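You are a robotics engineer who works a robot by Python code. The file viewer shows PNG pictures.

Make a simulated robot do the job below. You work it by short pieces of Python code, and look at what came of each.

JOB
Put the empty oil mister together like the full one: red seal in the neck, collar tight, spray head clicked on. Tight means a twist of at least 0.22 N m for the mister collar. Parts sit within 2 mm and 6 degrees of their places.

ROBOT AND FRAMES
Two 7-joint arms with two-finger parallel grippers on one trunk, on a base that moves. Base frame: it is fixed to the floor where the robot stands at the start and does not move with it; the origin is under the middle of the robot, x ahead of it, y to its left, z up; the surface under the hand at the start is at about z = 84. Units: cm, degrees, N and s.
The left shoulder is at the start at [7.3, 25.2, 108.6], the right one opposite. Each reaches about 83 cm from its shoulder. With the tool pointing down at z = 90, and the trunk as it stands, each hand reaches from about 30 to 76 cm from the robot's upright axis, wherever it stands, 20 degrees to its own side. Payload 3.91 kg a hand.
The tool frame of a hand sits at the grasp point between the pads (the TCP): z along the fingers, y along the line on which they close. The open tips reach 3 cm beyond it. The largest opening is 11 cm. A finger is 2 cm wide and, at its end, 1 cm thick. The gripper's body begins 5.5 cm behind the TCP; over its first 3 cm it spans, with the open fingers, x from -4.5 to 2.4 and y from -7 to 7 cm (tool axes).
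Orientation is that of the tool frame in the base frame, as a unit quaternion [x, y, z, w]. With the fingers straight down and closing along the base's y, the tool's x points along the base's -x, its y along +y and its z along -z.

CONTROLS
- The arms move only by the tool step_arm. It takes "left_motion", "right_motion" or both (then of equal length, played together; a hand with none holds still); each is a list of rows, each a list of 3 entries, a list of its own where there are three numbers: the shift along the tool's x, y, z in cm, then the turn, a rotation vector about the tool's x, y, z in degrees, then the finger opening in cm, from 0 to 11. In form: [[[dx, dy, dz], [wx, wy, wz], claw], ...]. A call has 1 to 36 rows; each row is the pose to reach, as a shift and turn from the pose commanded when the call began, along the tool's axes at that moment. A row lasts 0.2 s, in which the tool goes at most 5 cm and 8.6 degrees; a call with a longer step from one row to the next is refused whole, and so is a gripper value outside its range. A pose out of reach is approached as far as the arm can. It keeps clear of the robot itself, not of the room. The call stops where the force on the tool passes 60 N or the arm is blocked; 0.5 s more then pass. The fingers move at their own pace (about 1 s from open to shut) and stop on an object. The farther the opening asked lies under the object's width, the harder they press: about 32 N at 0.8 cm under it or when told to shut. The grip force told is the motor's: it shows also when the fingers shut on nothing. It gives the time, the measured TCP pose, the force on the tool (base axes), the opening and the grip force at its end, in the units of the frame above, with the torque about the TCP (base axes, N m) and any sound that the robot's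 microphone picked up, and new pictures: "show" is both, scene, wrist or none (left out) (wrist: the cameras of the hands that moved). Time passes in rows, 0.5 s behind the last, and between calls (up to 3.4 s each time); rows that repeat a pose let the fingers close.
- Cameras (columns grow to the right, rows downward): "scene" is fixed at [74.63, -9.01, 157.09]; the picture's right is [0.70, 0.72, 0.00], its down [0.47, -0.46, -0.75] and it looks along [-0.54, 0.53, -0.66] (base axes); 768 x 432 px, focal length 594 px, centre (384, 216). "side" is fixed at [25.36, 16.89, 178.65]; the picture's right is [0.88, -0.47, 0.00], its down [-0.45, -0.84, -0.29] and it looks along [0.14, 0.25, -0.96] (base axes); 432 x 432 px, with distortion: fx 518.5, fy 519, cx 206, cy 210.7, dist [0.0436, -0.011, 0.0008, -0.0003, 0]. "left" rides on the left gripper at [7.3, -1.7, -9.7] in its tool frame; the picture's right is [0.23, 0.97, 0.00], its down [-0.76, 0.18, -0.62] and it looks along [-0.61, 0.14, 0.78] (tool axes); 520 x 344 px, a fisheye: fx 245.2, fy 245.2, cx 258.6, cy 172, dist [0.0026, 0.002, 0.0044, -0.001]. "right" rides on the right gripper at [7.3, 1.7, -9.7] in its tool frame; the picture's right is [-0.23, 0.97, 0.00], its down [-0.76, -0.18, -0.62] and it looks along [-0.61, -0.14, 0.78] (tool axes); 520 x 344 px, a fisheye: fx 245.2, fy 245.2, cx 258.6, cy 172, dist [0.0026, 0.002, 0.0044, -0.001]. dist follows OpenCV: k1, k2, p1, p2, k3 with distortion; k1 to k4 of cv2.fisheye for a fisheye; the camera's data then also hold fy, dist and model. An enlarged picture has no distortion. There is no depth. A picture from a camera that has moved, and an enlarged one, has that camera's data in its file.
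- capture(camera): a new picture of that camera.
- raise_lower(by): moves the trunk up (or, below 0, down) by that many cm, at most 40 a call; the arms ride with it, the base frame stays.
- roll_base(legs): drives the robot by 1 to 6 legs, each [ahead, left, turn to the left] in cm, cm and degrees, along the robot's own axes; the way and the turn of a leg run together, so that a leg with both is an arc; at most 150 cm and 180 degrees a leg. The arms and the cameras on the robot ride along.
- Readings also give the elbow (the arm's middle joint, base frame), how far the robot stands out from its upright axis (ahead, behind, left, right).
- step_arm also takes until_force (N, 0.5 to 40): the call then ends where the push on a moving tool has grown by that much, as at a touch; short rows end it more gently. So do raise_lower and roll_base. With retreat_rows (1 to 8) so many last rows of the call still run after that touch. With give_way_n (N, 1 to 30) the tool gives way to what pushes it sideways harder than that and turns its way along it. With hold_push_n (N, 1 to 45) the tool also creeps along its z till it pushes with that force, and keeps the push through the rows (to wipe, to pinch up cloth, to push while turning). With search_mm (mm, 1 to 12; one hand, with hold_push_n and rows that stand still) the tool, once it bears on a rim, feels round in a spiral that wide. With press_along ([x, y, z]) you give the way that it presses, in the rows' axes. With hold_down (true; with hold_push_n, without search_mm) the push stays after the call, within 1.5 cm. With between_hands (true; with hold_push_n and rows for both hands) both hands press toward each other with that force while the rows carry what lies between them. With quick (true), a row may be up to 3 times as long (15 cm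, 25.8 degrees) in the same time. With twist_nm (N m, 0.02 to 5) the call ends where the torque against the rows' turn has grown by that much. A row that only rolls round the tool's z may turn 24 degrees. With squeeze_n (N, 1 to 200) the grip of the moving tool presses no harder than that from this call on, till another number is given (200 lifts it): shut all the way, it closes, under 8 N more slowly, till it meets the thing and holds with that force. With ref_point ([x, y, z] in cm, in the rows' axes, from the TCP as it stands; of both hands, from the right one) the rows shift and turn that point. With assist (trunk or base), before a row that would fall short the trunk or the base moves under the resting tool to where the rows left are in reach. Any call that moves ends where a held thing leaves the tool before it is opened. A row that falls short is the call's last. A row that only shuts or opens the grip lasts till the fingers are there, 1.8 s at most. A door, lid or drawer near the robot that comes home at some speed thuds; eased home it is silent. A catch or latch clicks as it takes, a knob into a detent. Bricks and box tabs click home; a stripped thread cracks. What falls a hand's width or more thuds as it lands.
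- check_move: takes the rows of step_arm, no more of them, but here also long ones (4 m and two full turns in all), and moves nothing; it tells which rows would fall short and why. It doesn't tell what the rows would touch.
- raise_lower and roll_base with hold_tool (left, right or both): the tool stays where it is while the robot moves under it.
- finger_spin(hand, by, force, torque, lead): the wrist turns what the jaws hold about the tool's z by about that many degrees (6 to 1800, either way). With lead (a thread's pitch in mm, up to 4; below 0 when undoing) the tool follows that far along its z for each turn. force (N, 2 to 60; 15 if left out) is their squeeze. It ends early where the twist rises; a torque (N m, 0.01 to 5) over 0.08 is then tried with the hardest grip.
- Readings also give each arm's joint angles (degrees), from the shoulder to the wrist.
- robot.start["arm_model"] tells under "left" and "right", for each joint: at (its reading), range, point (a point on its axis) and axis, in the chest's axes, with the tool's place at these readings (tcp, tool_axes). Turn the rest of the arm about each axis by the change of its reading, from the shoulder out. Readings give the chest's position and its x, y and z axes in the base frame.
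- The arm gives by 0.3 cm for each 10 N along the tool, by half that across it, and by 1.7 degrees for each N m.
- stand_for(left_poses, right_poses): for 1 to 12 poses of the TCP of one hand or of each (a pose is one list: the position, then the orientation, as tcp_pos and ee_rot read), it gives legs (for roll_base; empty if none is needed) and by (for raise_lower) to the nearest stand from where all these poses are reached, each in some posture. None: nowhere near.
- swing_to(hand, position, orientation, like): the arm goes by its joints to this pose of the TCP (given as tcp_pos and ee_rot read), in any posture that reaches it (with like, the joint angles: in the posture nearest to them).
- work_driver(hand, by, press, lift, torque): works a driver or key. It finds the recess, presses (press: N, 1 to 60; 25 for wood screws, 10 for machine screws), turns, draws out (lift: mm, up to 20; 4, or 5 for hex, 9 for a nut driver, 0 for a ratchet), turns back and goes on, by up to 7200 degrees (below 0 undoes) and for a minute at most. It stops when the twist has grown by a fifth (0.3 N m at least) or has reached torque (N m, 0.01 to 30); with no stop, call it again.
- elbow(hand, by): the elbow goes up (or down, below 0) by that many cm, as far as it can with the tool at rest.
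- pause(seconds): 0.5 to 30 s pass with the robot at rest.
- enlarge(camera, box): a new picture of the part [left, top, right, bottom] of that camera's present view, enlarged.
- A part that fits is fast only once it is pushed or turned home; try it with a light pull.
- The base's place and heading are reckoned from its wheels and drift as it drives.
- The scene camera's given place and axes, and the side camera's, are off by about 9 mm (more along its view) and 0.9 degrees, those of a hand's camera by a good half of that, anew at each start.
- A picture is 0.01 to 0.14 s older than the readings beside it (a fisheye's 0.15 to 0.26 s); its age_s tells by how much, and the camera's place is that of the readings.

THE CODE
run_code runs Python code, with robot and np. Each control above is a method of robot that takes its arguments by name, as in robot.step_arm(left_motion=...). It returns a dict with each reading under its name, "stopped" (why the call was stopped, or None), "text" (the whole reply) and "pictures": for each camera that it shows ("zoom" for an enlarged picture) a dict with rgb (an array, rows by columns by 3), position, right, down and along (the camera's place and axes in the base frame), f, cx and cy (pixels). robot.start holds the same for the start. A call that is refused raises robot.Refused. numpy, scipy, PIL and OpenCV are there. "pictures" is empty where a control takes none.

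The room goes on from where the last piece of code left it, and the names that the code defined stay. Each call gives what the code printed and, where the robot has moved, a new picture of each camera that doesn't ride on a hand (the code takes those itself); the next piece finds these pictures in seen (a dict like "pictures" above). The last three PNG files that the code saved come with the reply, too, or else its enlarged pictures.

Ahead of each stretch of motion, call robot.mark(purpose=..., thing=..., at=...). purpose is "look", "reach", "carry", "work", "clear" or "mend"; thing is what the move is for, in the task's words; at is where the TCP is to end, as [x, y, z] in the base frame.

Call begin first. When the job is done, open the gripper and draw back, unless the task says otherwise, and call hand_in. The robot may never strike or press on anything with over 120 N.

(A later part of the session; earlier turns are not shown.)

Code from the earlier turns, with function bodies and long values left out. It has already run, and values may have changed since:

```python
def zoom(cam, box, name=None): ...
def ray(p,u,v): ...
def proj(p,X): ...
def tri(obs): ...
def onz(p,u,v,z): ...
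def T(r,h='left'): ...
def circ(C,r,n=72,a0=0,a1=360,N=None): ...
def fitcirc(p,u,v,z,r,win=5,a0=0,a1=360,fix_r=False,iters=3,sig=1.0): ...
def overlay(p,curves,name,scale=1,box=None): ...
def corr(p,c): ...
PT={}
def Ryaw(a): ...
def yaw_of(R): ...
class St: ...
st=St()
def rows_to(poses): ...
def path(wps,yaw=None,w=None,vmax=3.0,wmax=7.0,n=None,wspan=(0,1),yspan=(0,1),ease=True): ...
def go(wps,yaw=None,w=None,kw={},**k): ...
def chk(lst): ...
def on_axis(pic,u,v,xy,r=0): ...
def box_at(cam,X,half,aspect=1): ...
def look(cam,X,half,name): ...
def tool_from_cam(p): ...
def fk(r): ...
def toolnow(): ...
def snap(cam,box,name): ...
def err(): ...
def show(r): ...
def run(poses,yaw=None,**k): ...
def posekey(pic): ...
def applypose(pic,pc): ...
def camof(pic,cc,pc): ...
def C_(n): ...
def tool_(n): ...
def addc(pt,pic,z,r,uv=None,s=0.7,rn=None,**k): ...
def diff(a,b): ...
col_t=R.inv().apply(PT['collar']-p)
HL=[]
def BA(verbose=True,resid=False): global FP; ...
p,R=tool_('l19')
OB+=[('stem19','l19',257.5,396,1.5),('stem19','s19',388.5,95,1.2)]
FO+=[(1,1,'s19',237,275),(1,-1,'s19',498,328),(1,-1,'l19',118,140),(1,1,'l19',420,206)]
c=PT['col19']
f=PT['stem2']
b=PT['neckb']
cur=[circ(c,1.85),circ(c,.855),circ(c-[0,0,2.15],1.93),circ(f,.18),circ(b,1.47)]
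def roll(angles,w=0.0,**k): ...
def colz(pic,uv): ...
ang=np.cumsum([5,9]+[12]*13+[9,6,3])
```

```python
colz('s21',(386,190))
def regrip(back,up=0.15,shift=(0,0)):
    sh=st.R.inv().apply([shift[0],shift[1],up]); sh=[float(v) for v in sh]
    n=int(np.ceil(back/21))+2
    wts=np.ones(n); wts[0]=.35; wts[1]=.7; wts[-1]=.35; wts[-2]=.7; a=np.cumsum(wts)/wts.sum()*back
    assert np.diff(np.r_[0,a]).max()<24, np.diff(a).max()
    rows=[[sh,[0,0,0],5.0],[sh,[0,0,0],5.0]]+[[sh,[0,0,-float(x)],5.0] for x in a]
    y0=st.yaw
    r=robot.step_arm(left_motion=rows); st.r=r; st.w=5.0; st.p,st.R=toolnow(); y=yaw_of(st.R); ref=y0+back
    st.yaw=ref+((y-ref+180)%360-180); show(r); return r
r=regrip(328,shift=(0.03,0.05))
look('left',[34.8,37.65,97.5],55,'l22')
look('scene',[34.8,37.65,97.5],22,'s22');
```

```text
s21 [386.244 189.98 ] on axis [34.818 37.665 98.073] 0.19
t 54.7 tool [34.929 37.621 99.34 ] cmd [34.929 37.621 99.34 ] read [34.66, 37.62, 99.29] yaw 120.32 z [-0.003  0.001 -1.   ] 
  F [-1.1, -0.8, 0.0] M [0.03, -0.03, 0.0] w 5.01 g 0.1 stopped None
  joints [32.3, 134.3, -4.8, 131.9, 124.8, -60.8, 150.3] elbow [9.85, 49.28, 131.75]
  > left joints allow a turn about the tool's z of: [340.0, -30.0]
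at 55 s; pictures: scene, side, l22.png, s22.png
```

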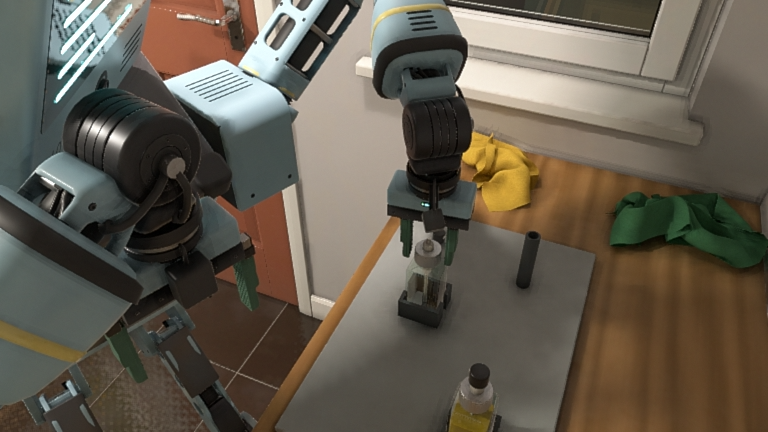

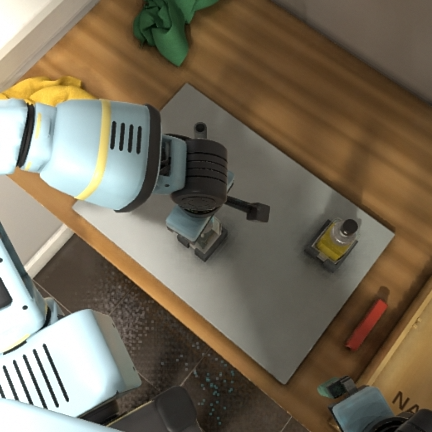

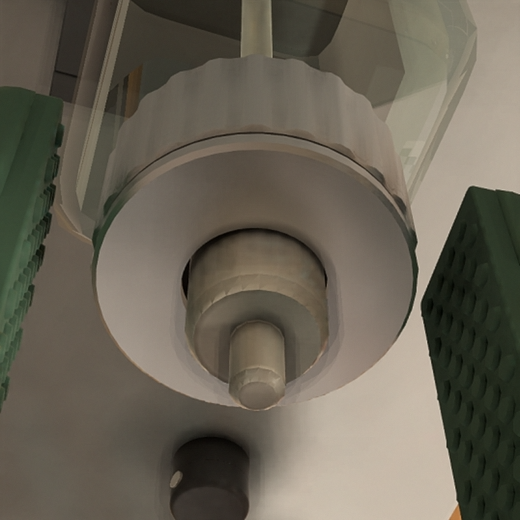

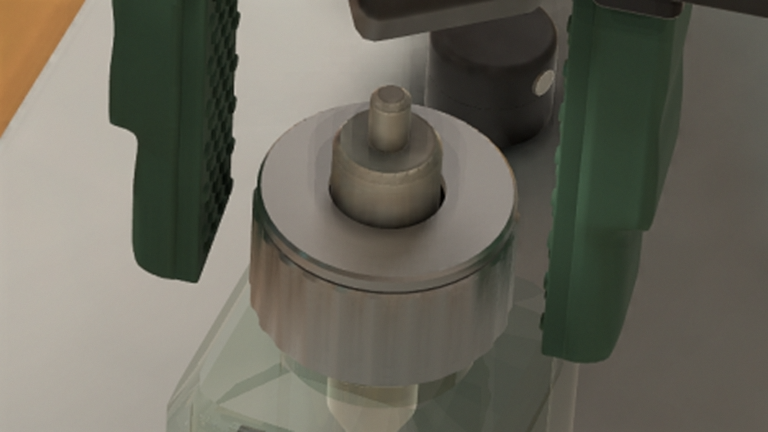

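```python
def in_tool(pic,uv,r,zt,**k):
    p,R=tool_(pic); uv,rr,C,e=fitcirc(C_(pic),uv[0],uv[1],p[2]-zt,r,**k); t=R.inv().apply(C-p); print(pic,uv,'tool',t,'r',round(rr,3),round(e,2)); return t
in_tool('l19',(256,311),1.85,1.24,win=3,a0=-130,a1=40,fix_r=True)
t=in_tool('l22',(255,287),1.85,1.24,win=3,a0=-130,a1=40,fix_r=True)
robot.step_arm.__doc__
ang=np.cumsum([4,9]+[14]*21+[10,7,4])
r=robot.step_arm(left_motion=[[[0,0,0],[0,0,0],0.0]],squeeze_n=20); st.r=r; show(r)
r=roll(ang,hold_push_n=4,twist_nm=0.12)
look('left',[34.8,37.65,97.5],55,'l23')
look('scene',[34.8,37.65,97.5],22,'s23');
```

```text
l19 [254.836 313.957] tool [0.028 0.012 1.24 ] r 1.85 0.23
l22 [257.464 285.084] tool [0.032 0.039 1.24 ] r 1.85 0.45
t 55.5 tool [34.917 37.703 99.238] cmd [34.929 37.621 99.34 ] read [34.65, 37.62, 99.27] yaw 120.15 z [-0.003  0.003 -1.   ] 
  F [-0.3, 0.6, 0.4] M [-0.02, 0.01, -0.02] w 3.72 g 18.7 stopped None
  joints [32.3, 134.2, -4.8, 132.0, 124.8, -60.9, 150.1] elbow [9.85, 49.28, 131.75]
  > left joints allow a turn about the tool's z of: [340.0, -30.0]
t 61.1 tool [34.874 37.636 99.111] cmd [34.874 37.636 99.111] read [34.8, 37.54, 99.07] yaw 151.93 z [-0.    -0.001 -1.   ] 
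  F [0.7, 0.6, 4.4] M [-0.01, 0.01, 0.03] w 3.73 g 18.2 stopped None
  joints [20.1, 101.1, 24.4, 132.2, 107.3, -92.6, -162.1] elbow [11.3, 57.7, 115.7]
  > left joints allow a turn about the tool's z of: [10.0, -360.0]
turned 328.3922613271192
at 61 s; pictures: scene, side, l23.png, s23.png
```

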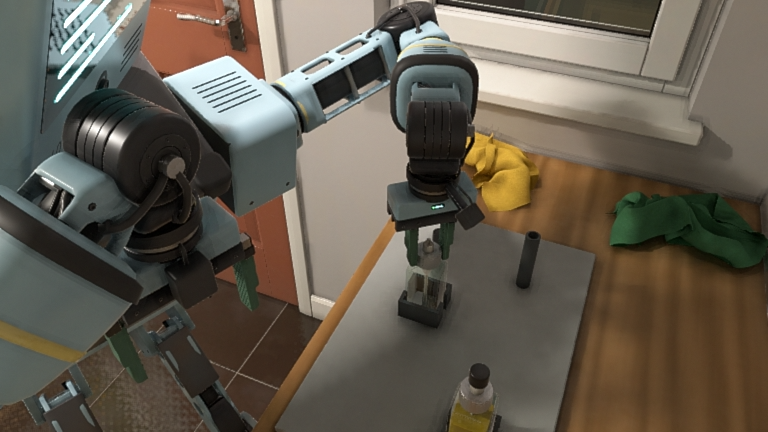

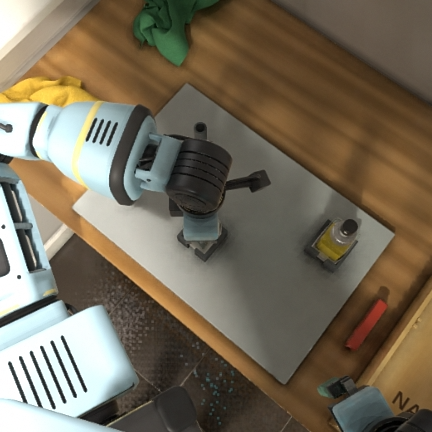

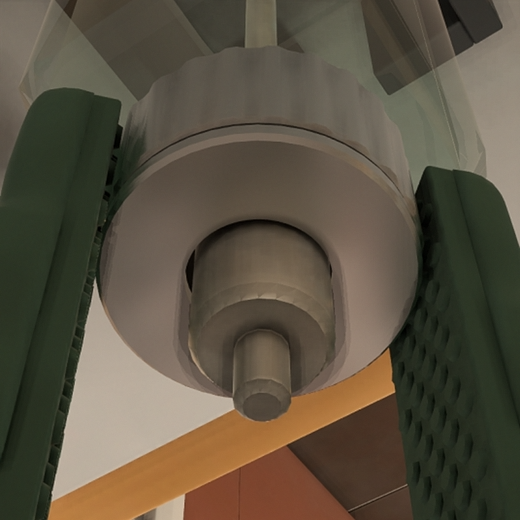

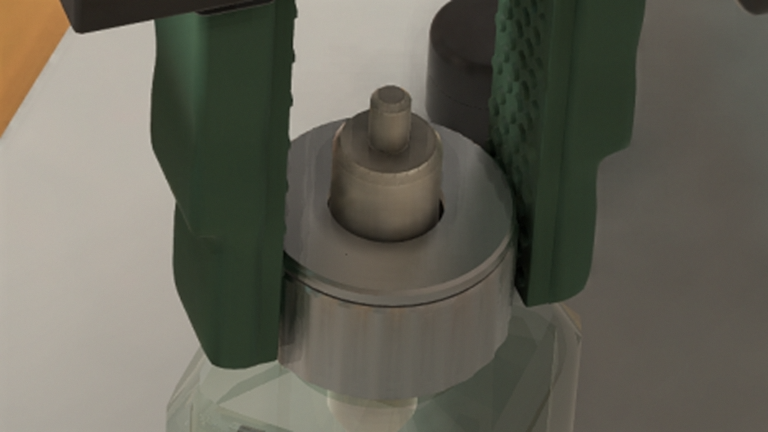

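```python
colz('s22',(387,188)); colz('s23',(386,202))
r=regrip(328,up=0.15,shift=(0.0,0.0))
r=robot.step_arm(left_motion=[[[0,0,0],[0,0,0],0.0]],squeeze_n=16); st.r=r; show(r)
look('left',[34.8,37.65,97.5],55,'l24')
t=in_tool('l24',proj(C_('l24'),tool_('l24')[0]-[0,0,1.24])[0],1.85,1.24,win=6,a0=-130,a1=40,fix_r=True)
```

```text
s22 [387.37 188.35] on axis [34.829 37.675 98.108] 0.21
s23 [386.348 201.831] on axis [34.826 37.673 97.834] 0.21
t 65.4 tool [34.935 37.645 98.935] cmd [34.935 37.645 98.935] read [34.83, 37.54, 99.04] yaw 120.02 z [-0.003  0.002 -1.   ] 
  F [-0.5, 0.5, 0.6] M [0.0, 0.03, -0.01] w 5.02 g 0.0 stopped None
  joints [32.2, 134.0, -4.8, 132.0, 124.4, -60.8, 150.2] elbow [9.92, 49.3, 131.75]
  > left joints allow a turn about the tool's z of: [340.0, -30.0]
t 66.3 tool [34.926 37.662 98.932] cmd [34.935 37.645 98.935] read [34.82, 37.56, 99.03] yaw 120.12 z [-0.003  0.001 -1.   ] 
  F [-0.3, -0.8, 0.2] M [-0.02, -0.02, 0.02] w 3.73 g 15.5 stopped None
  joints [32.2, 134.0, -4.8, 132.0, 124.5, -60.8, 150.3] elbow [9.92, 49.3, 131.75]
  > left joints allow a turn about the tool's z of: [340.0, -30.0]
l24 [253.006 269.176] tool [-0.011  0.055  1.24 ] r 1.85 0.86
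at 66 s; pictures: scene, side, l24.png
```

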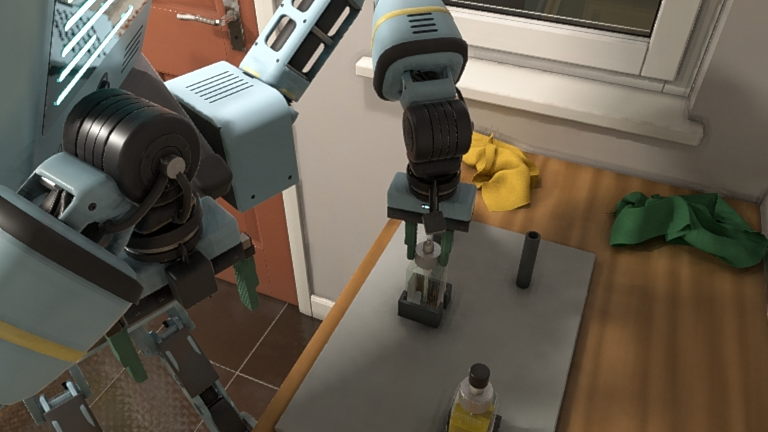

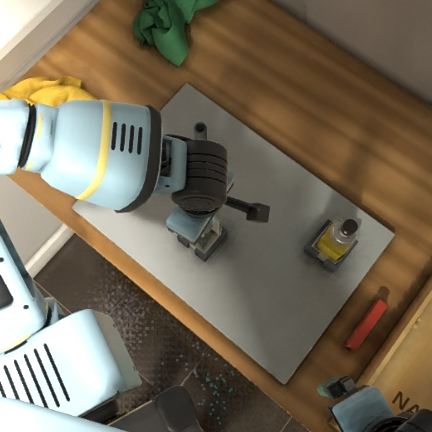

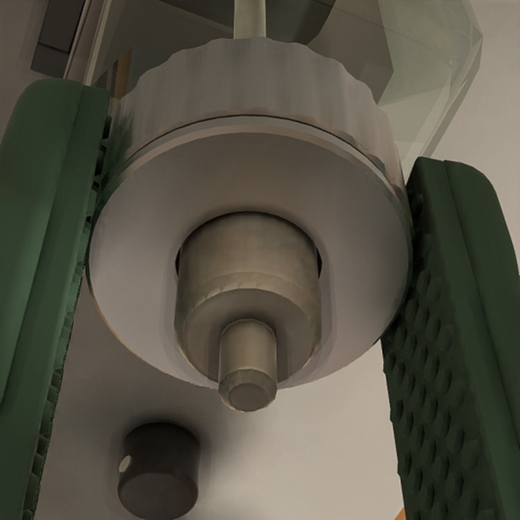

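```python
ang=np.cumsum([4,8]+[12]*25+[8,5,3])
r=roll(ang,hold_push_n=4,twist_nm=0.10)
look('left',[34.8,37.65,97.5],55,'l25')
look('scene',[34.8,37.65,97.5],22,'s25');
```

```text
t 72.7 tool [34.773 37.66  98.635] cmd [34.773 37.66  98.635] read [34.72, 37.57, 98.69] yaw 151.96 z [-0.002  0.002 -1.   ] 
  F [0.2, 0.0, 3.3] M [-0.02, 0.02, 0.03] w 3.73 g 15.1 stopped None
  joints [20.3, 101.1, 24.1, 132.3, 107.0, -92.5, -161.9] elbow [11.61, 57.7, 115.67]
  > left joints allow a turn about the tool's z of: [10.0, -360.0]
turned 328.0631216310905
at 73 s; pictures: scene, side, l25.png, s25.png
```

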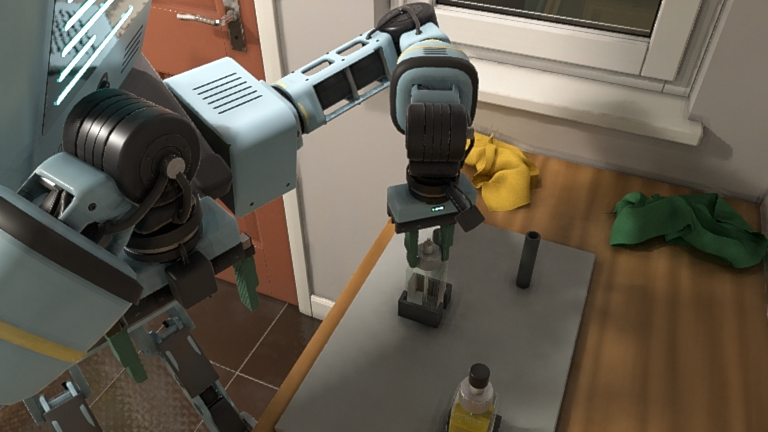

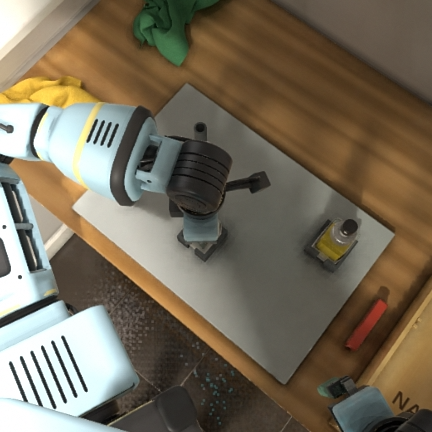

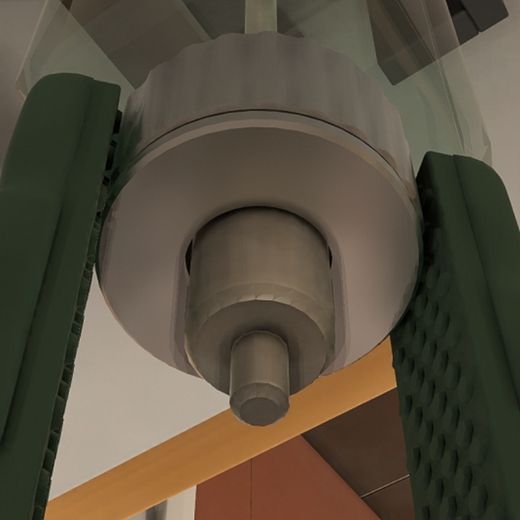

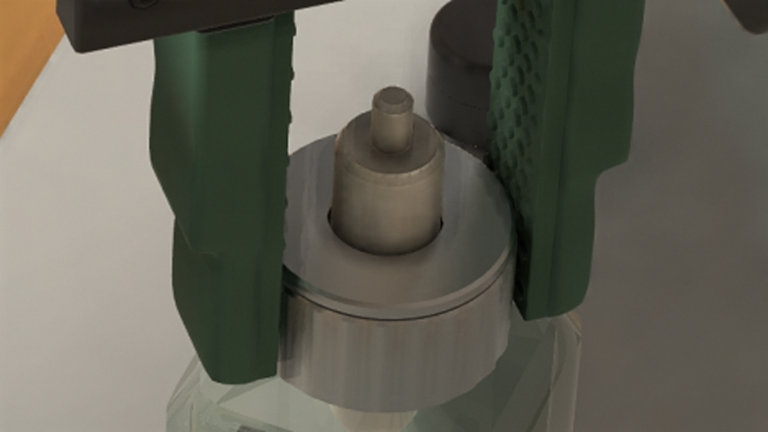

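```python
colz('s25',(386,215))
r=regrip(310,up=0.3,shift=(0.0,0.0))
r=robot.step_arm(left_motion=[[[0,0,0],[0,0,0],0.0]],squeeze_n=20); st.r=r; show(r)
ang=np.cumsum([4,8]+[10]*10+[8]*24)
print(ang[-1])
r=roll(ang,hold_push_n=4,twist_nm=0.10)
look('left',[34.8,37.65,97.5],55,'l26')
look('scene',[34.8,37.65,97.5],22,'s26');
```

```text
s25 [385.752 215.034] on axis [34.828 37.674 97.565] 0.21
t 76.8 tool [34.886 37.666 98.826] cmd [34.886 37.666 98.826] read [34.78, 37.58, 98.84] yaw 102.31 z [-0.002 -0.001 -1.   ] 
  F [0.0, 0.4, -0.6] M [-0.02, 0.03, -0.02] w 5.0 g 0.0 stopped None
  joints [32.5, 132.5, -4.4, 132.1, 123.4, -61.9, 133.4] elbow [9.78, 49.9, 131.13]
  > left joints allow a turn about the tool's z of: [320.0, -50.0]
t 77.7 tool [34.833 37.628 98.802] cmd [34.886 37.666 98.826] read [34.76, 37.63, 98.84] yaw 101.99 z [-0.004 -0.003 -1.   ] 
  F [-0.2, 0.4, 0.9] M [0.02, -0.01, -0.01] w 3.78 g 18.7 stopped None
  joints [32.7, 132.3, -4.5, 132.1, 123.3, -62.0, 133.1] elbow [9.83, 50.19, 130.9]
  > left joints allow a turn about the tool's z of: [320.0, -50.0]
304
t 80.6 tool [34.712 37.629 98.809] cmd [34.712 37.629 98.809] read [34.77, 37.53, 98.78] yaw 2.62 z [ 0.005  0.002 -1.   ] 
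  F [0.0, -0.2, 0.1] M [-0.05, -0.03, -0.04] w 3.73 g 16.1 stopped stopped in row 13 (left hand): the torque grew by the amount asked; the commanded pose is now the measured one
  joints [32.5, 113.4, 5.8, 132.6, 112.2, -79.5, 44.0] elbow [10.0, 55.58, 122.09]
  > left joints allow a turn about the tool's z of: [220.0, -150.0]
  > stopped in row 13 (left hand): the torque grew by the amount asked; the commanded pose is now the measured one
turned 99.68834987093749
at 81 s; pictures: scene, side, l26.png, s26.png
```

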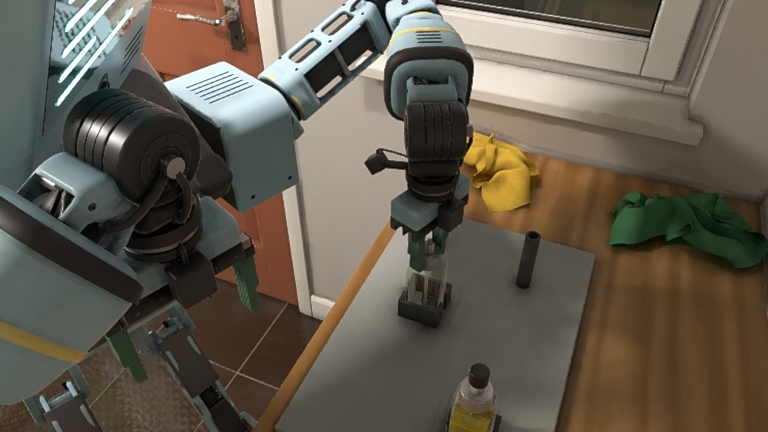

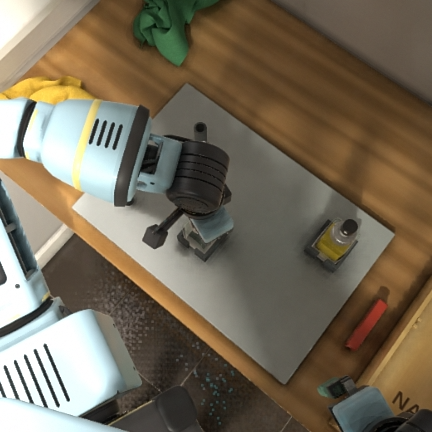

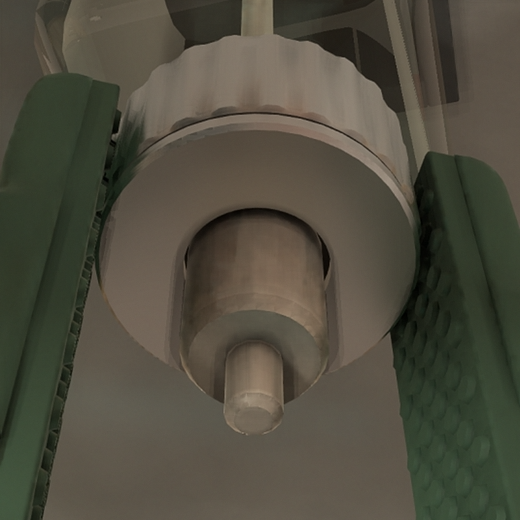

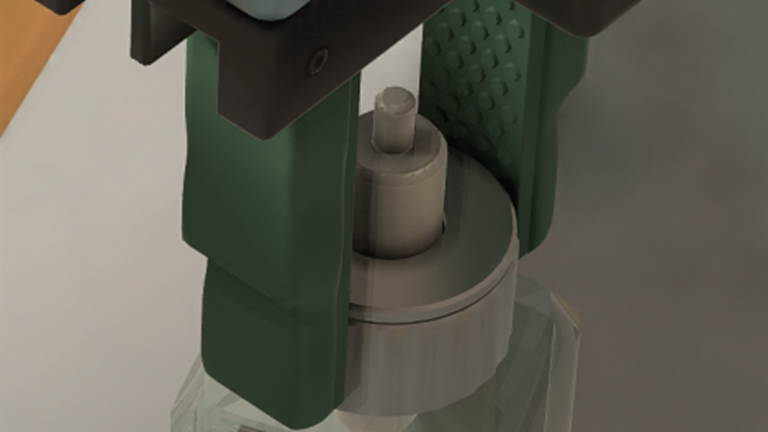

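```python
r=roll([0,0,1,2,3,4,5,5,5,5],squeeze_n=200,twist_nm=0.32)
print(r['text'])
```

```text
t 82.8 tool [34.832 37.68  98.747] cmd [34.832 37.68  98.747] read [34.77, 37.55, 98.78] yaw -2.37 z [ 0.004 -0.002 -1.   ] 
  F [-0.5, -0.6, -0.2] M [0.02, 0.0, 0.04] w 3.68 g 31.2 stopped None
  joints [32.3, 112.7, 6.3, 132.5, 112.0, -80.2, 39.2] elbow [9.92, 56.01, 121.55]
  > left joints allow a turn about the tool's z of: [210.0, -150.0]
turned 4.993129512981682
time: 82.8
left_tcp_pos: [34.77, 37.55, 98.78]
left_ee_rot: [0.02, 1.0, 0.0, 0.002]
left_wrist_force: [-0.5, -0.6, -0.2]
left_mean force: [-0.7, -0.15, -0.03]
left_moment: [0.02, 0.0, 0.04]
left_width: 3.68
left_grasp_force: 31.2
left_joint angles: [32.3, 112.7, 6.3, 132.5, 112.0, -80.2, 39.2]
left_elbow: [9.92, 56.01, 121.55]
right_tcp_pos: [36.43, 2.35, 114.24]
right_ee_rot: [0.0, 1.0, 0.001, 0.0]
right_wrist_force: [0.1, 0.5, -0.6]
right_mean force: [0.12, -0.11, 0.16]
right_moment: [0.03, -0.02, -0.01]
right_width: 10.97
right_grasp_force: 0.0
right_joint angles: [136.9, 4.3, -62.5, 96.8, 111.2, -115.3, 101.2]
right_elbow: [38.91, -24.89, 119.21]
left joints allow a turn about the tool's z of: [210.0, -150.0]
trunk travel left (down, up): [-34.9, 16.5]
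robot x, y, heading: [-0.2, 0.11, -0.1]
stands out: [45.7, 30.7, 63.8, 32.2]
chest position: [5.61, 0.05, 109.57]
chest axes: [[0.8589, 0.0, -0.5122], [0.0, 1.0, 0.0], [0.5122, 0.0, 0.8589]]
at 83 s; pictures: scene, side
```

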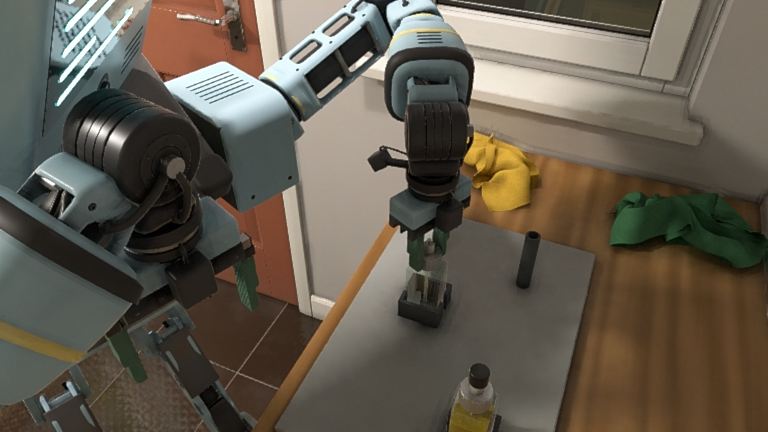

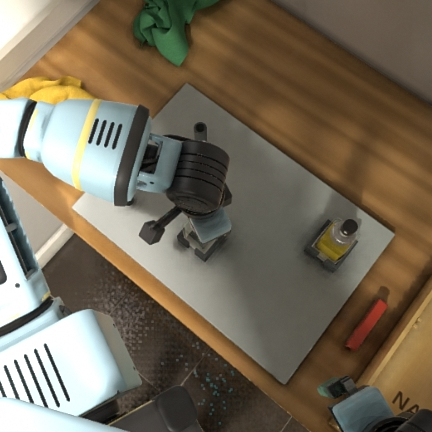

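```python
ang=list(np.arange(1,9)*1.0)+[8,8]
r=roll(ang,twist_nm=0.29)
look('scene',[34.8,37.65,92.5],45,'s27');
```

```text
t 85.7 tool [34.854 37.703 98.923] cmd [34.854 37.703 98.923] read [34.78, 37.58, 98.78] yaw -10.07 z [ 0.002 -0.005 -1.   ] 
  F [-1.6, -1.8, 0.2] M [-0.09, 0.05, 0.2] w 3.68 g 30.9 stopped None
  joints [32.2, 111.5, 7.0, 132.4, 111.6, -81.3, 31.8] elbow [10.04, 55.8, 121.14]
  > left joints allow a turn about the tool's z of: [200.0, -160.0]
turned 7.69756263760695
at 86 s; pictures: scene, side, s27.png
```

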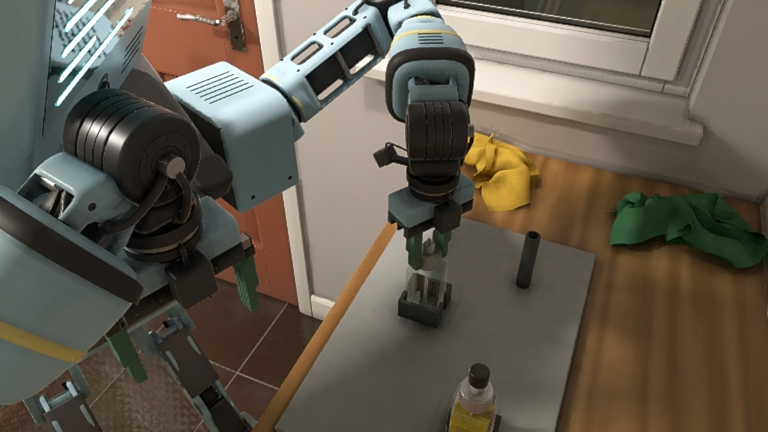

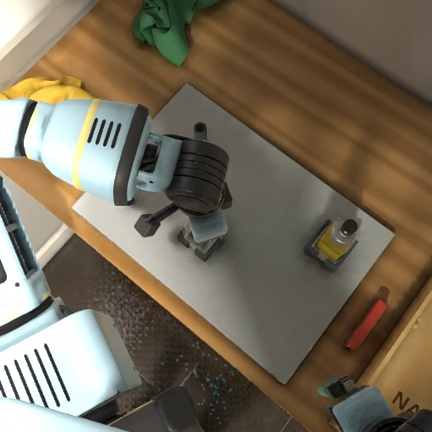

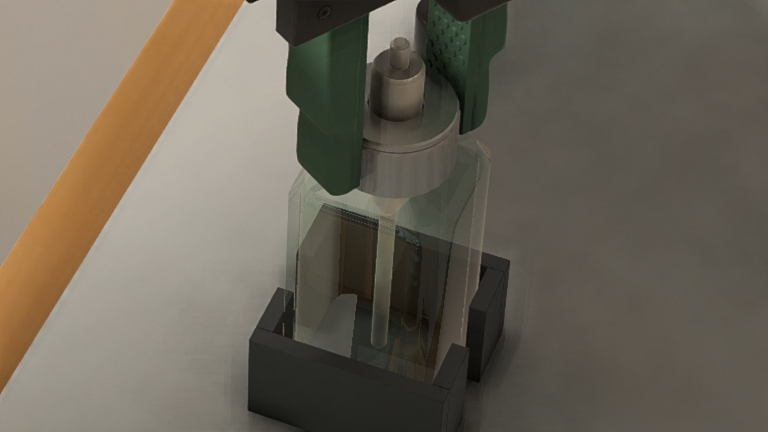

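```python
r=roll([0.8,1.6,2.4,3.2,4,4,4],twist_nm=0.2)
```

```text
t 86.9 tool [34.784 37.726 98.819] cmd [34.784 37.726 98.819] read [34.76, 37.55, 98.77] yaw -11.75 z [ 0.005 -0.    -1.   ] 
  F [-0.5, 0.6, 0.0] M [0.03, 0.03, 0.03] w 3.68 g 31.2 stopped stopped in row 3 (left hand): the torque grew by the amount asked; the commanded pose is now the measured one
  joints [32.2, 111.4, 7.1, 132.6, 111.3, -81.4, 30.5] elbow [10.02, 56.21, 120.87]
  > left joints allow a turn about the tool's z of: [200.0, -160.0]
  > stopped in row 3 (left hand): the torque grew by the amount asked; the commanded pose is now the measured one
turned 1.6848769492962958
at 87 s; pictures: scene, side
```

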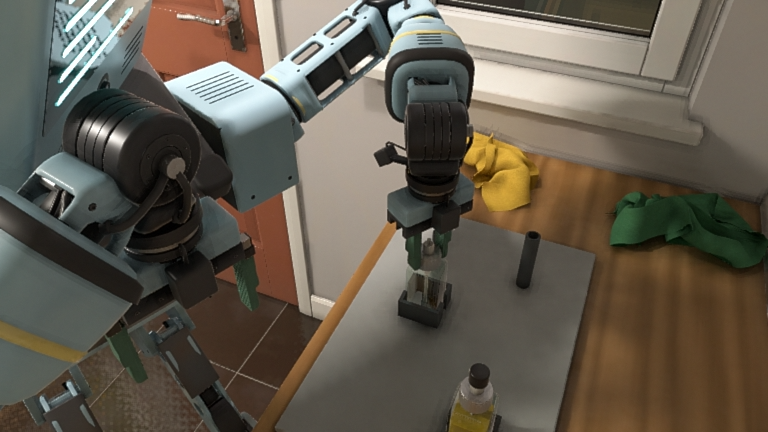

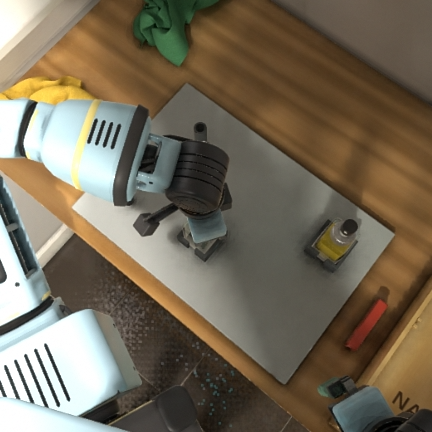

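```python
r=roll([0.6,1.2,1.7,2.1,2.1,2.1],twist_nm=0.45)
```

```text
t 88.2 tool [34.833 37.65  98.767] cmd [34.833 37.65  98.767] read [34.76, 37.54, 98.77] yaw -12.57 z [ 0.005 -0.003 -1.   ] 
  F [0.5, -0.2, 0.6] M [0.0, -0.03, 0.04] w 3.68 g 30.6 stopped stopped in row 4 (left hand): the torque grew by the amount asked; the commanded pose is now the measured one
  joints [32.1, 111.3, 7.2, 132.6, 111.2, -81.5, 29.6] elbow [10.02, 56.21, 120.87]
  > left joints allow a turn about the tool's z of: [200.0, -160.0]
  > stopped in row 4 (left hand): the torque grew by the amount asked; the commanded pose is now the measured one
turned 0.8215181514626586
at 88 s; pictures: scene, side
```

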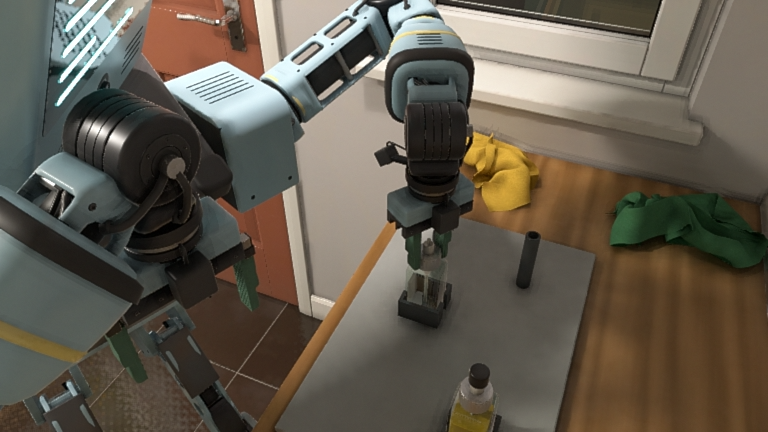

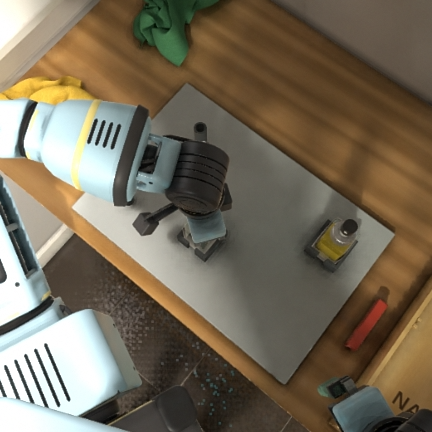

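```python
print(st.r['text'])
h=PT['head']; print('head',h,'full',PT['fullhead'])
X=on_axis('s_head',346,281.5,h,1.17); print('nozzle loose',X,np.degrees(np.arctan2(*(X-h)[[1,0]])))
X2,e=tri([(C_('r_full2'),336,332),(C_('d_full'),272,176)]); f=PT['fullhead']; print('nozzle full',X2,e,np.degrees(np.arctan2(*(X2-f)[[1,0]])))
# holder directions from the side camera
a=onz(C_('d_bottle'),203,328,88.5); b=onz(C_('d_bottle'),326,184,88.5); print('empty holder',np.degrees(np.arctan2(*(b-a)[[1,0]])))
a=onz(C_('d_full'),46,272,88.5); b=onz(C_('d_full'),178,103,88.5); print('full holder',np.degrees(np.arctan2(*(b-a)[[1,0]])))
```

```text
time: 88.2
left_tcp_pos: [34.76, 37.54, 98.77]
left_ee_rot: [0.11, 0.994, -0.001, 0.002]
left_wrist_force: [0.5, -0.2, 0.6]
left_moment: [0.0, -0.03, 0.04]
left_width: 3.68
left_grasp_force: 30.6
left_joint angles: [32.1, 111.3, 7.2, 132.6, 111.2, -81.5, 29.6]
left_elbow: [10.02, 56.21, 120.87]
right_tcp_pos: [36.44, 2.35, 114.24]
right_ee_rot: [0.0, 1.0, 0.001, 0.0]
right_wrist_force: [0.8, 0.5, -0.6]
right_moment: [-0.01, -0.04, 0.0]
right_width: 10.97
right_grasp_force: 0.0
right_joint angles: [136.9, 4.3, -62.5, 96.8, 111.2, -115.3, 101.2]
right_elbow: [38.91, -24.89, 119.21]
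left joints allow a turn about the tool's z of: [200.0, -160.0]
trunk travel left (down, up): [-34.9, 16.5]
robot x, y, heading: [-0.2, 0.11, -0.1]
stands out: [45.7, 30.6, 64.0, 32.2]
chest position: [5.62, 0.05, 109.57]
chest axes: [[0.8589, 0.0, -0.5122], [0.0, 1.0, 0.0], [0.5122, 0.0, 0.8589]]
stopped in row 4 (left hand): the torque grew by the amount asked; the commanded pose is now the measured one
head [25.938 50.663 87.164] full [ 54.193  25.156 100.689]
nozzle loose [27.105 50.736 86.621] 3.5744121558837154
nozzle full [ 53.044  24.644 100.398] [0.02, 0.02] -155.99092094070227
empty holder 21.84821486725146
full holder 22.51891990796814
at 88 s; pictures: none, as the robot has not moved
```

```python
h=PT['head']
robot.mark(purpose='clear',thing='collar',at=[34.8,37.7,103.6])
q=st.p.copy(); R_=st.R
r=run([(q,R_,4.4),(q,R_,4.9),(q+[0,0,1.0],R_,5.0),(q+[0,0,2.8],R_,5.0),(q+[-0.1,0.15,4.6],R_,5.0)])
robot.mark(purpose='reach',thing='spray head',at=[float(h[0]),float(h[1]),88.6])
poses,y=path([[32.5,41,104.2],[27.5,48.4,101],[h[0],h[1],95],[h[0],h[1]+0.03,88.65]],yaw=4,w=4.2,vmax=3.0,wspan=(0.3,0.8))
print(robot.check_move(left_motion=rows_to(poses))['text'])
r=run(poses,y)
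look('left',h-[0,0,0.5],45,'l28')
look('scene',h-[0,0,0.5],22,'s28');
```

```text
t 90.4 tool [ 34.552  37.893 103.28 ] cmd [ 34.733  37.8   103.367] read [34.41, 37.79, 103.26] yaw -12.62 z [ 0.008  0.001 -1.   ] 
  F [0.2, 1.1, -1.0] M [-0.01, -0.01, -0.01] w 4.98 g 0.1 stopped None
  joints [35.8, 113.7, 10.8, 129.5, 118.0, -86.4, 27.3] elbow [9.02, 55.31, 122.51]
  > left joints allow a turn about the tool's z of: [200.0, -160.0]
every row is in reach
t 93.5 tool [25.841 50.891 88.591] cmd [25.938 50.693 88.65 ] read [25.78, 50.72, 88.59] yaw 3.73 z [-0.    -0.003 -1.   ] 
  F [-0.4, 1.1, 0.4] M [0.01, 0.0, 0.02] w 4.19 g 0.1 stopped None
  joints [76.7, 120.7, -64.1, 132.2, 97.3, -66.1, 18.7] elbow [-2.48, 55.26, 119.49]
  > left joints allow a turn about the tool's z of: [190.0, -150.0]
at 93 s; pictures: scene, side, l28.png, s28.png
```

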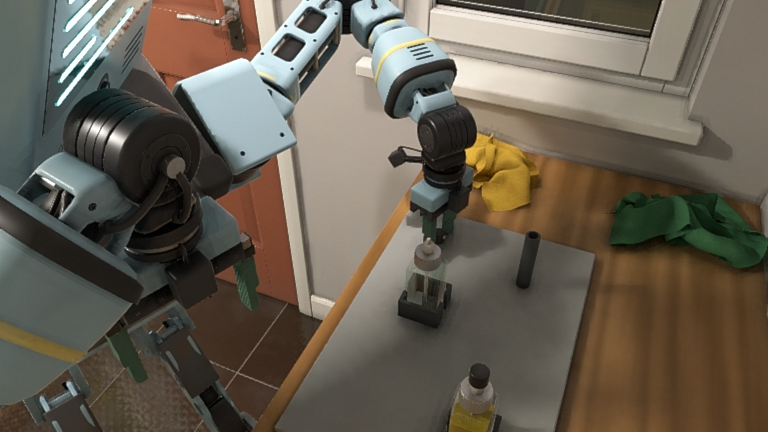

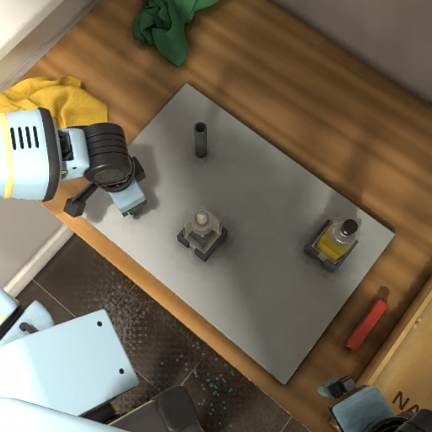

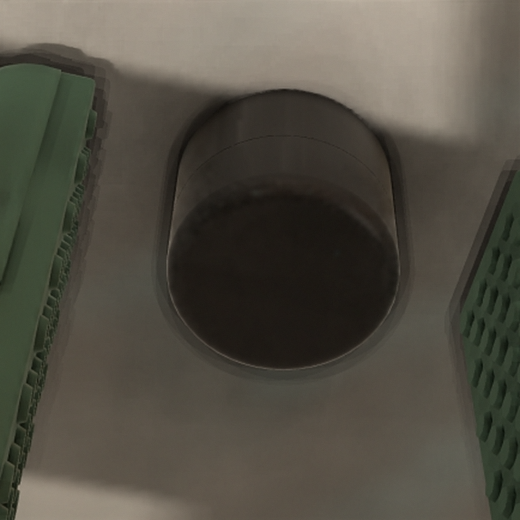

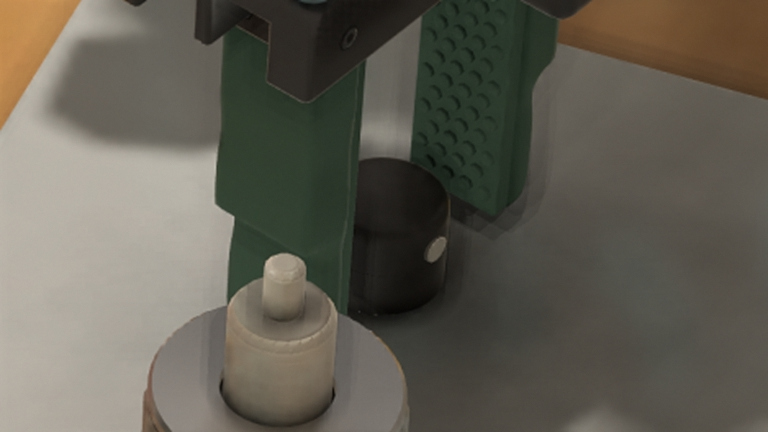

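```python
PT['headt']=h-[0,0,0.15]; PT['headb']=h-[0,0,1.9]
addc('headt','l28',87.0,1.15,uv=(283,270),win=4,a0=-100,a1=90,s=1.5)
addc('headt','s_head',87.0,1.15,uv=(312,249),win=3,a0=35,a1=215,s=1.0)
addc('headb','l28',85.2,1.15,uv=(285,180),win=4,a0=120,a1=260,s=1.5,fix_r=True)
addc('headb','s_head',85.2,1.15,uv=(308,295),win=3,a0=-135,a1=25,s=1.0,fix_r=True)
FO+=[(1,-1,'l28',94,81),(-1,1,'l28',459,319),(-1,1,'s28',495,215),(1,1,'s28',411,163)]
OB[:]=[o for o in OB if o[0]!='stem19']
BA(False); diff('headt','headb'); p,R=tool_('l28'); ht=R.inv().apply(PT['headt']-p); hb=R.inv().apply(PT['headb']-p); print(p,ht,hb)
cur=[circ(PT['headt'],1.15),circ(PT['headb'],1.15)]
overlay(C_('l28'),cur,'o1',2); overlay(C_('s28'),cur,'o2',2);
```

```text
headt l28 [282.796 278.156] 1.098 [25.823 50.827 87.   ] 0.26
headt s_head [312.514 248.107] 1.111 [25.885 50.747 87.   ] 0.23
headb l28 [280.423 185.01 ] 1.15 [25.869 50.797 85.2  ] 0.35
headb s_head [308.464 296.392] 1.15 [25.837 50.784 85.2  ] 0.2
big [(('fl', 'l17'), -2.9), (('stem2', 'l18'), 2.1), (('f', 1, -1, 'l7'), -2.2), ((34.691, 37.537, 103.4), 2.2)]
headt - headb [0.    0.038 1.731] +- [0.026 0.022 0.04 ]
[25.79  50.871 88.603] [-0.065 -0.036  1.722] [-0.063 -0.069  3.453]
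at 93 s; pictures: o1.png, o2.png
```

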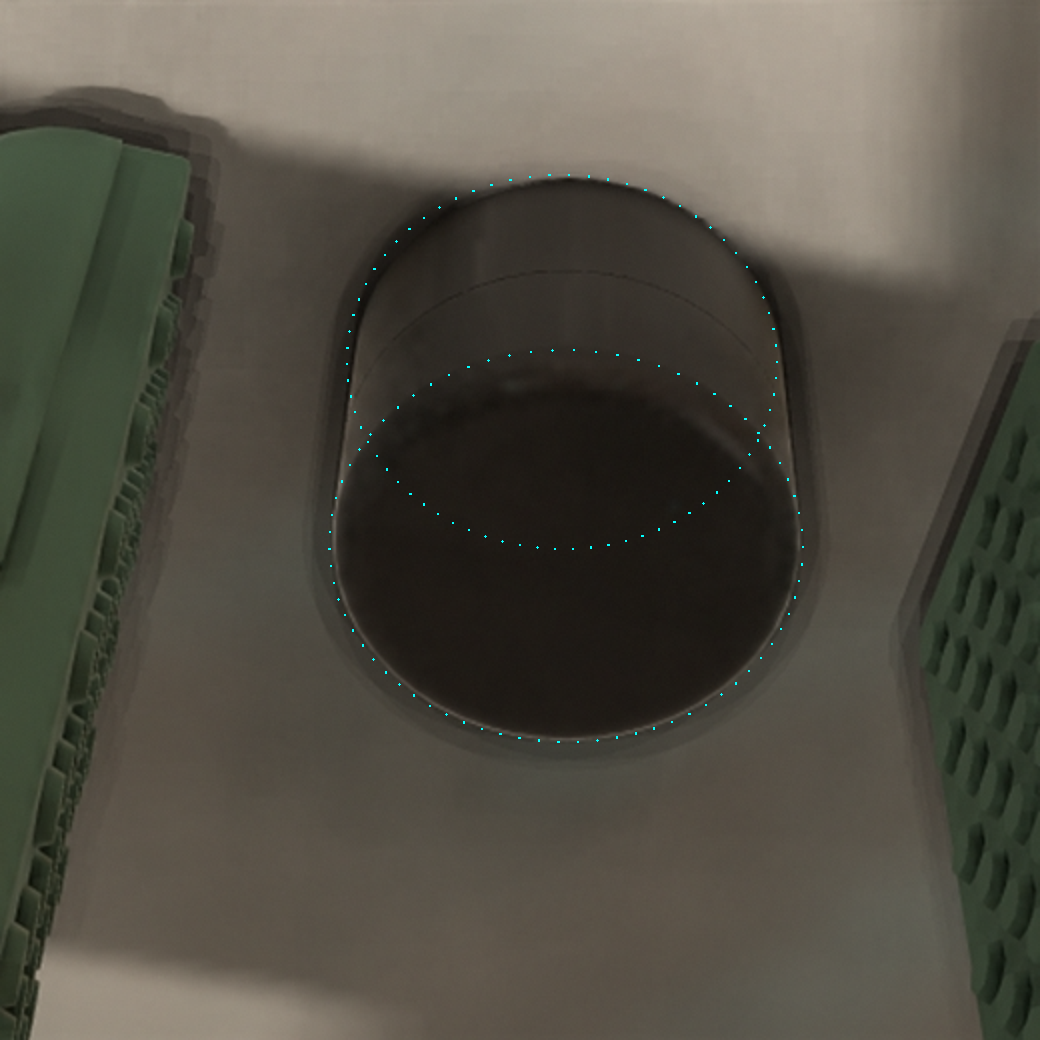

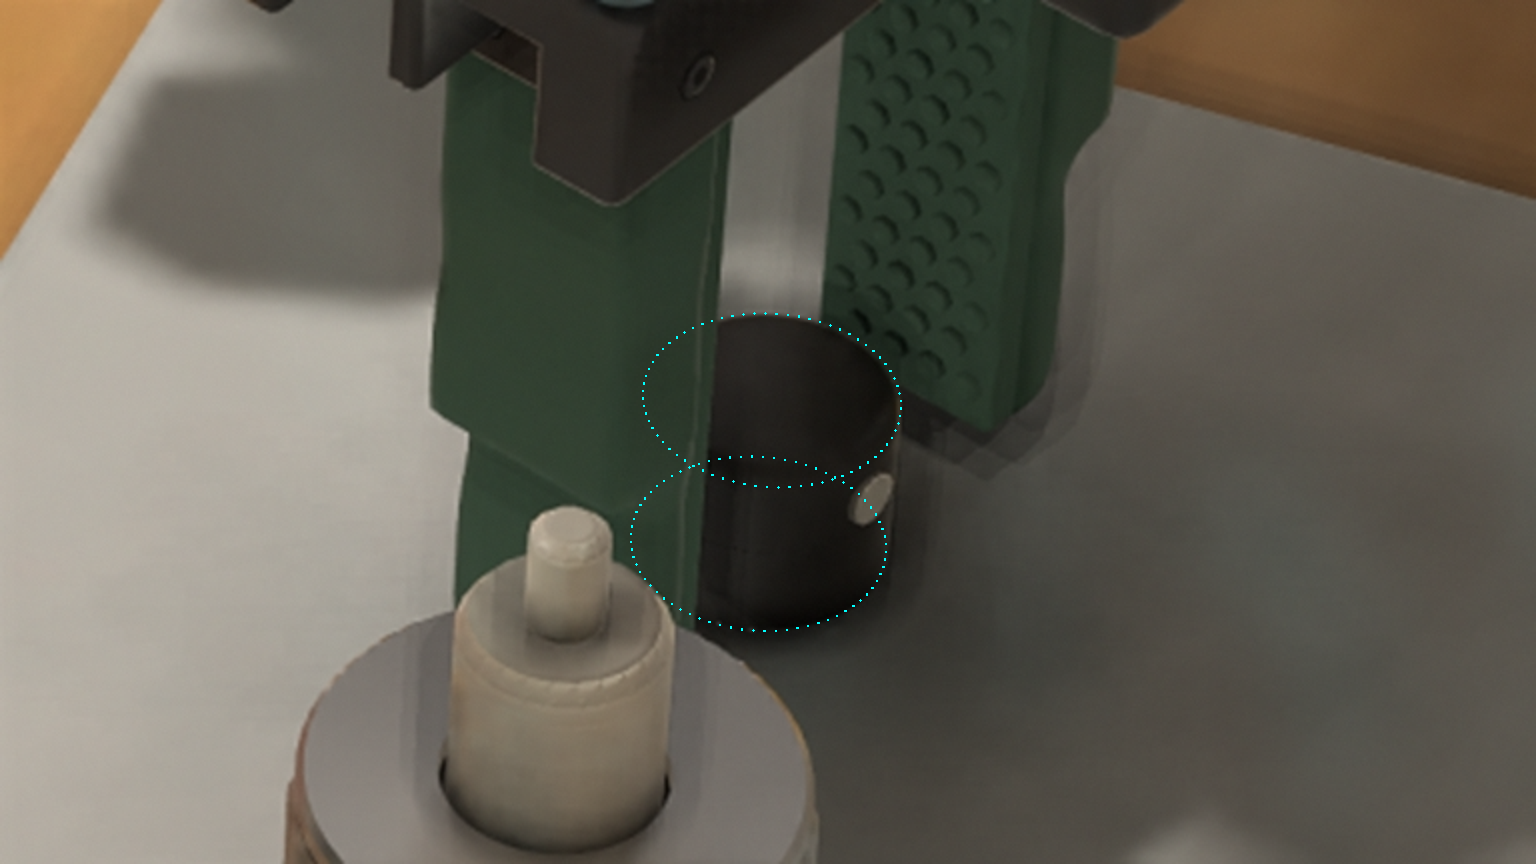

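```python
q=st.p+R.apply([-0.06,-0.05,0])
r=run([(q,st.R,3.1),(q,st.R,0.0),(q,st.R,0.0)],squeeze_n=30)
look('left',h-[0,0,0.5],45,'l29')
look('scene',[34.8,37.65,98.5],16,'s29')
look('side',[34.8,37.65,98.5],22,'d29');
```

```text
t 94.7 tool [25.993 50.813 88.751] cmd [26.001 50.647 88.65 ] read [25.84, 50.78, 88.53] yaw 4.17 z [ 0.001 -0.001 -1.   ] 
  F [0.3, -0.8, 0.0] M [0.01, 0.02, -0.04] w 2.17 g 32.0 stopped None
  joints [76.6, 120.6, -63.9, 132.2, 97.2, -66.1, 19.4] elbow [-2.25, 55.08, 119.39]
  > left joints allow a turn about the tool's z of: [190.0, -150.0]
at 95 s; pictures: scene, side, l29.png, s29.png, d29.png
```

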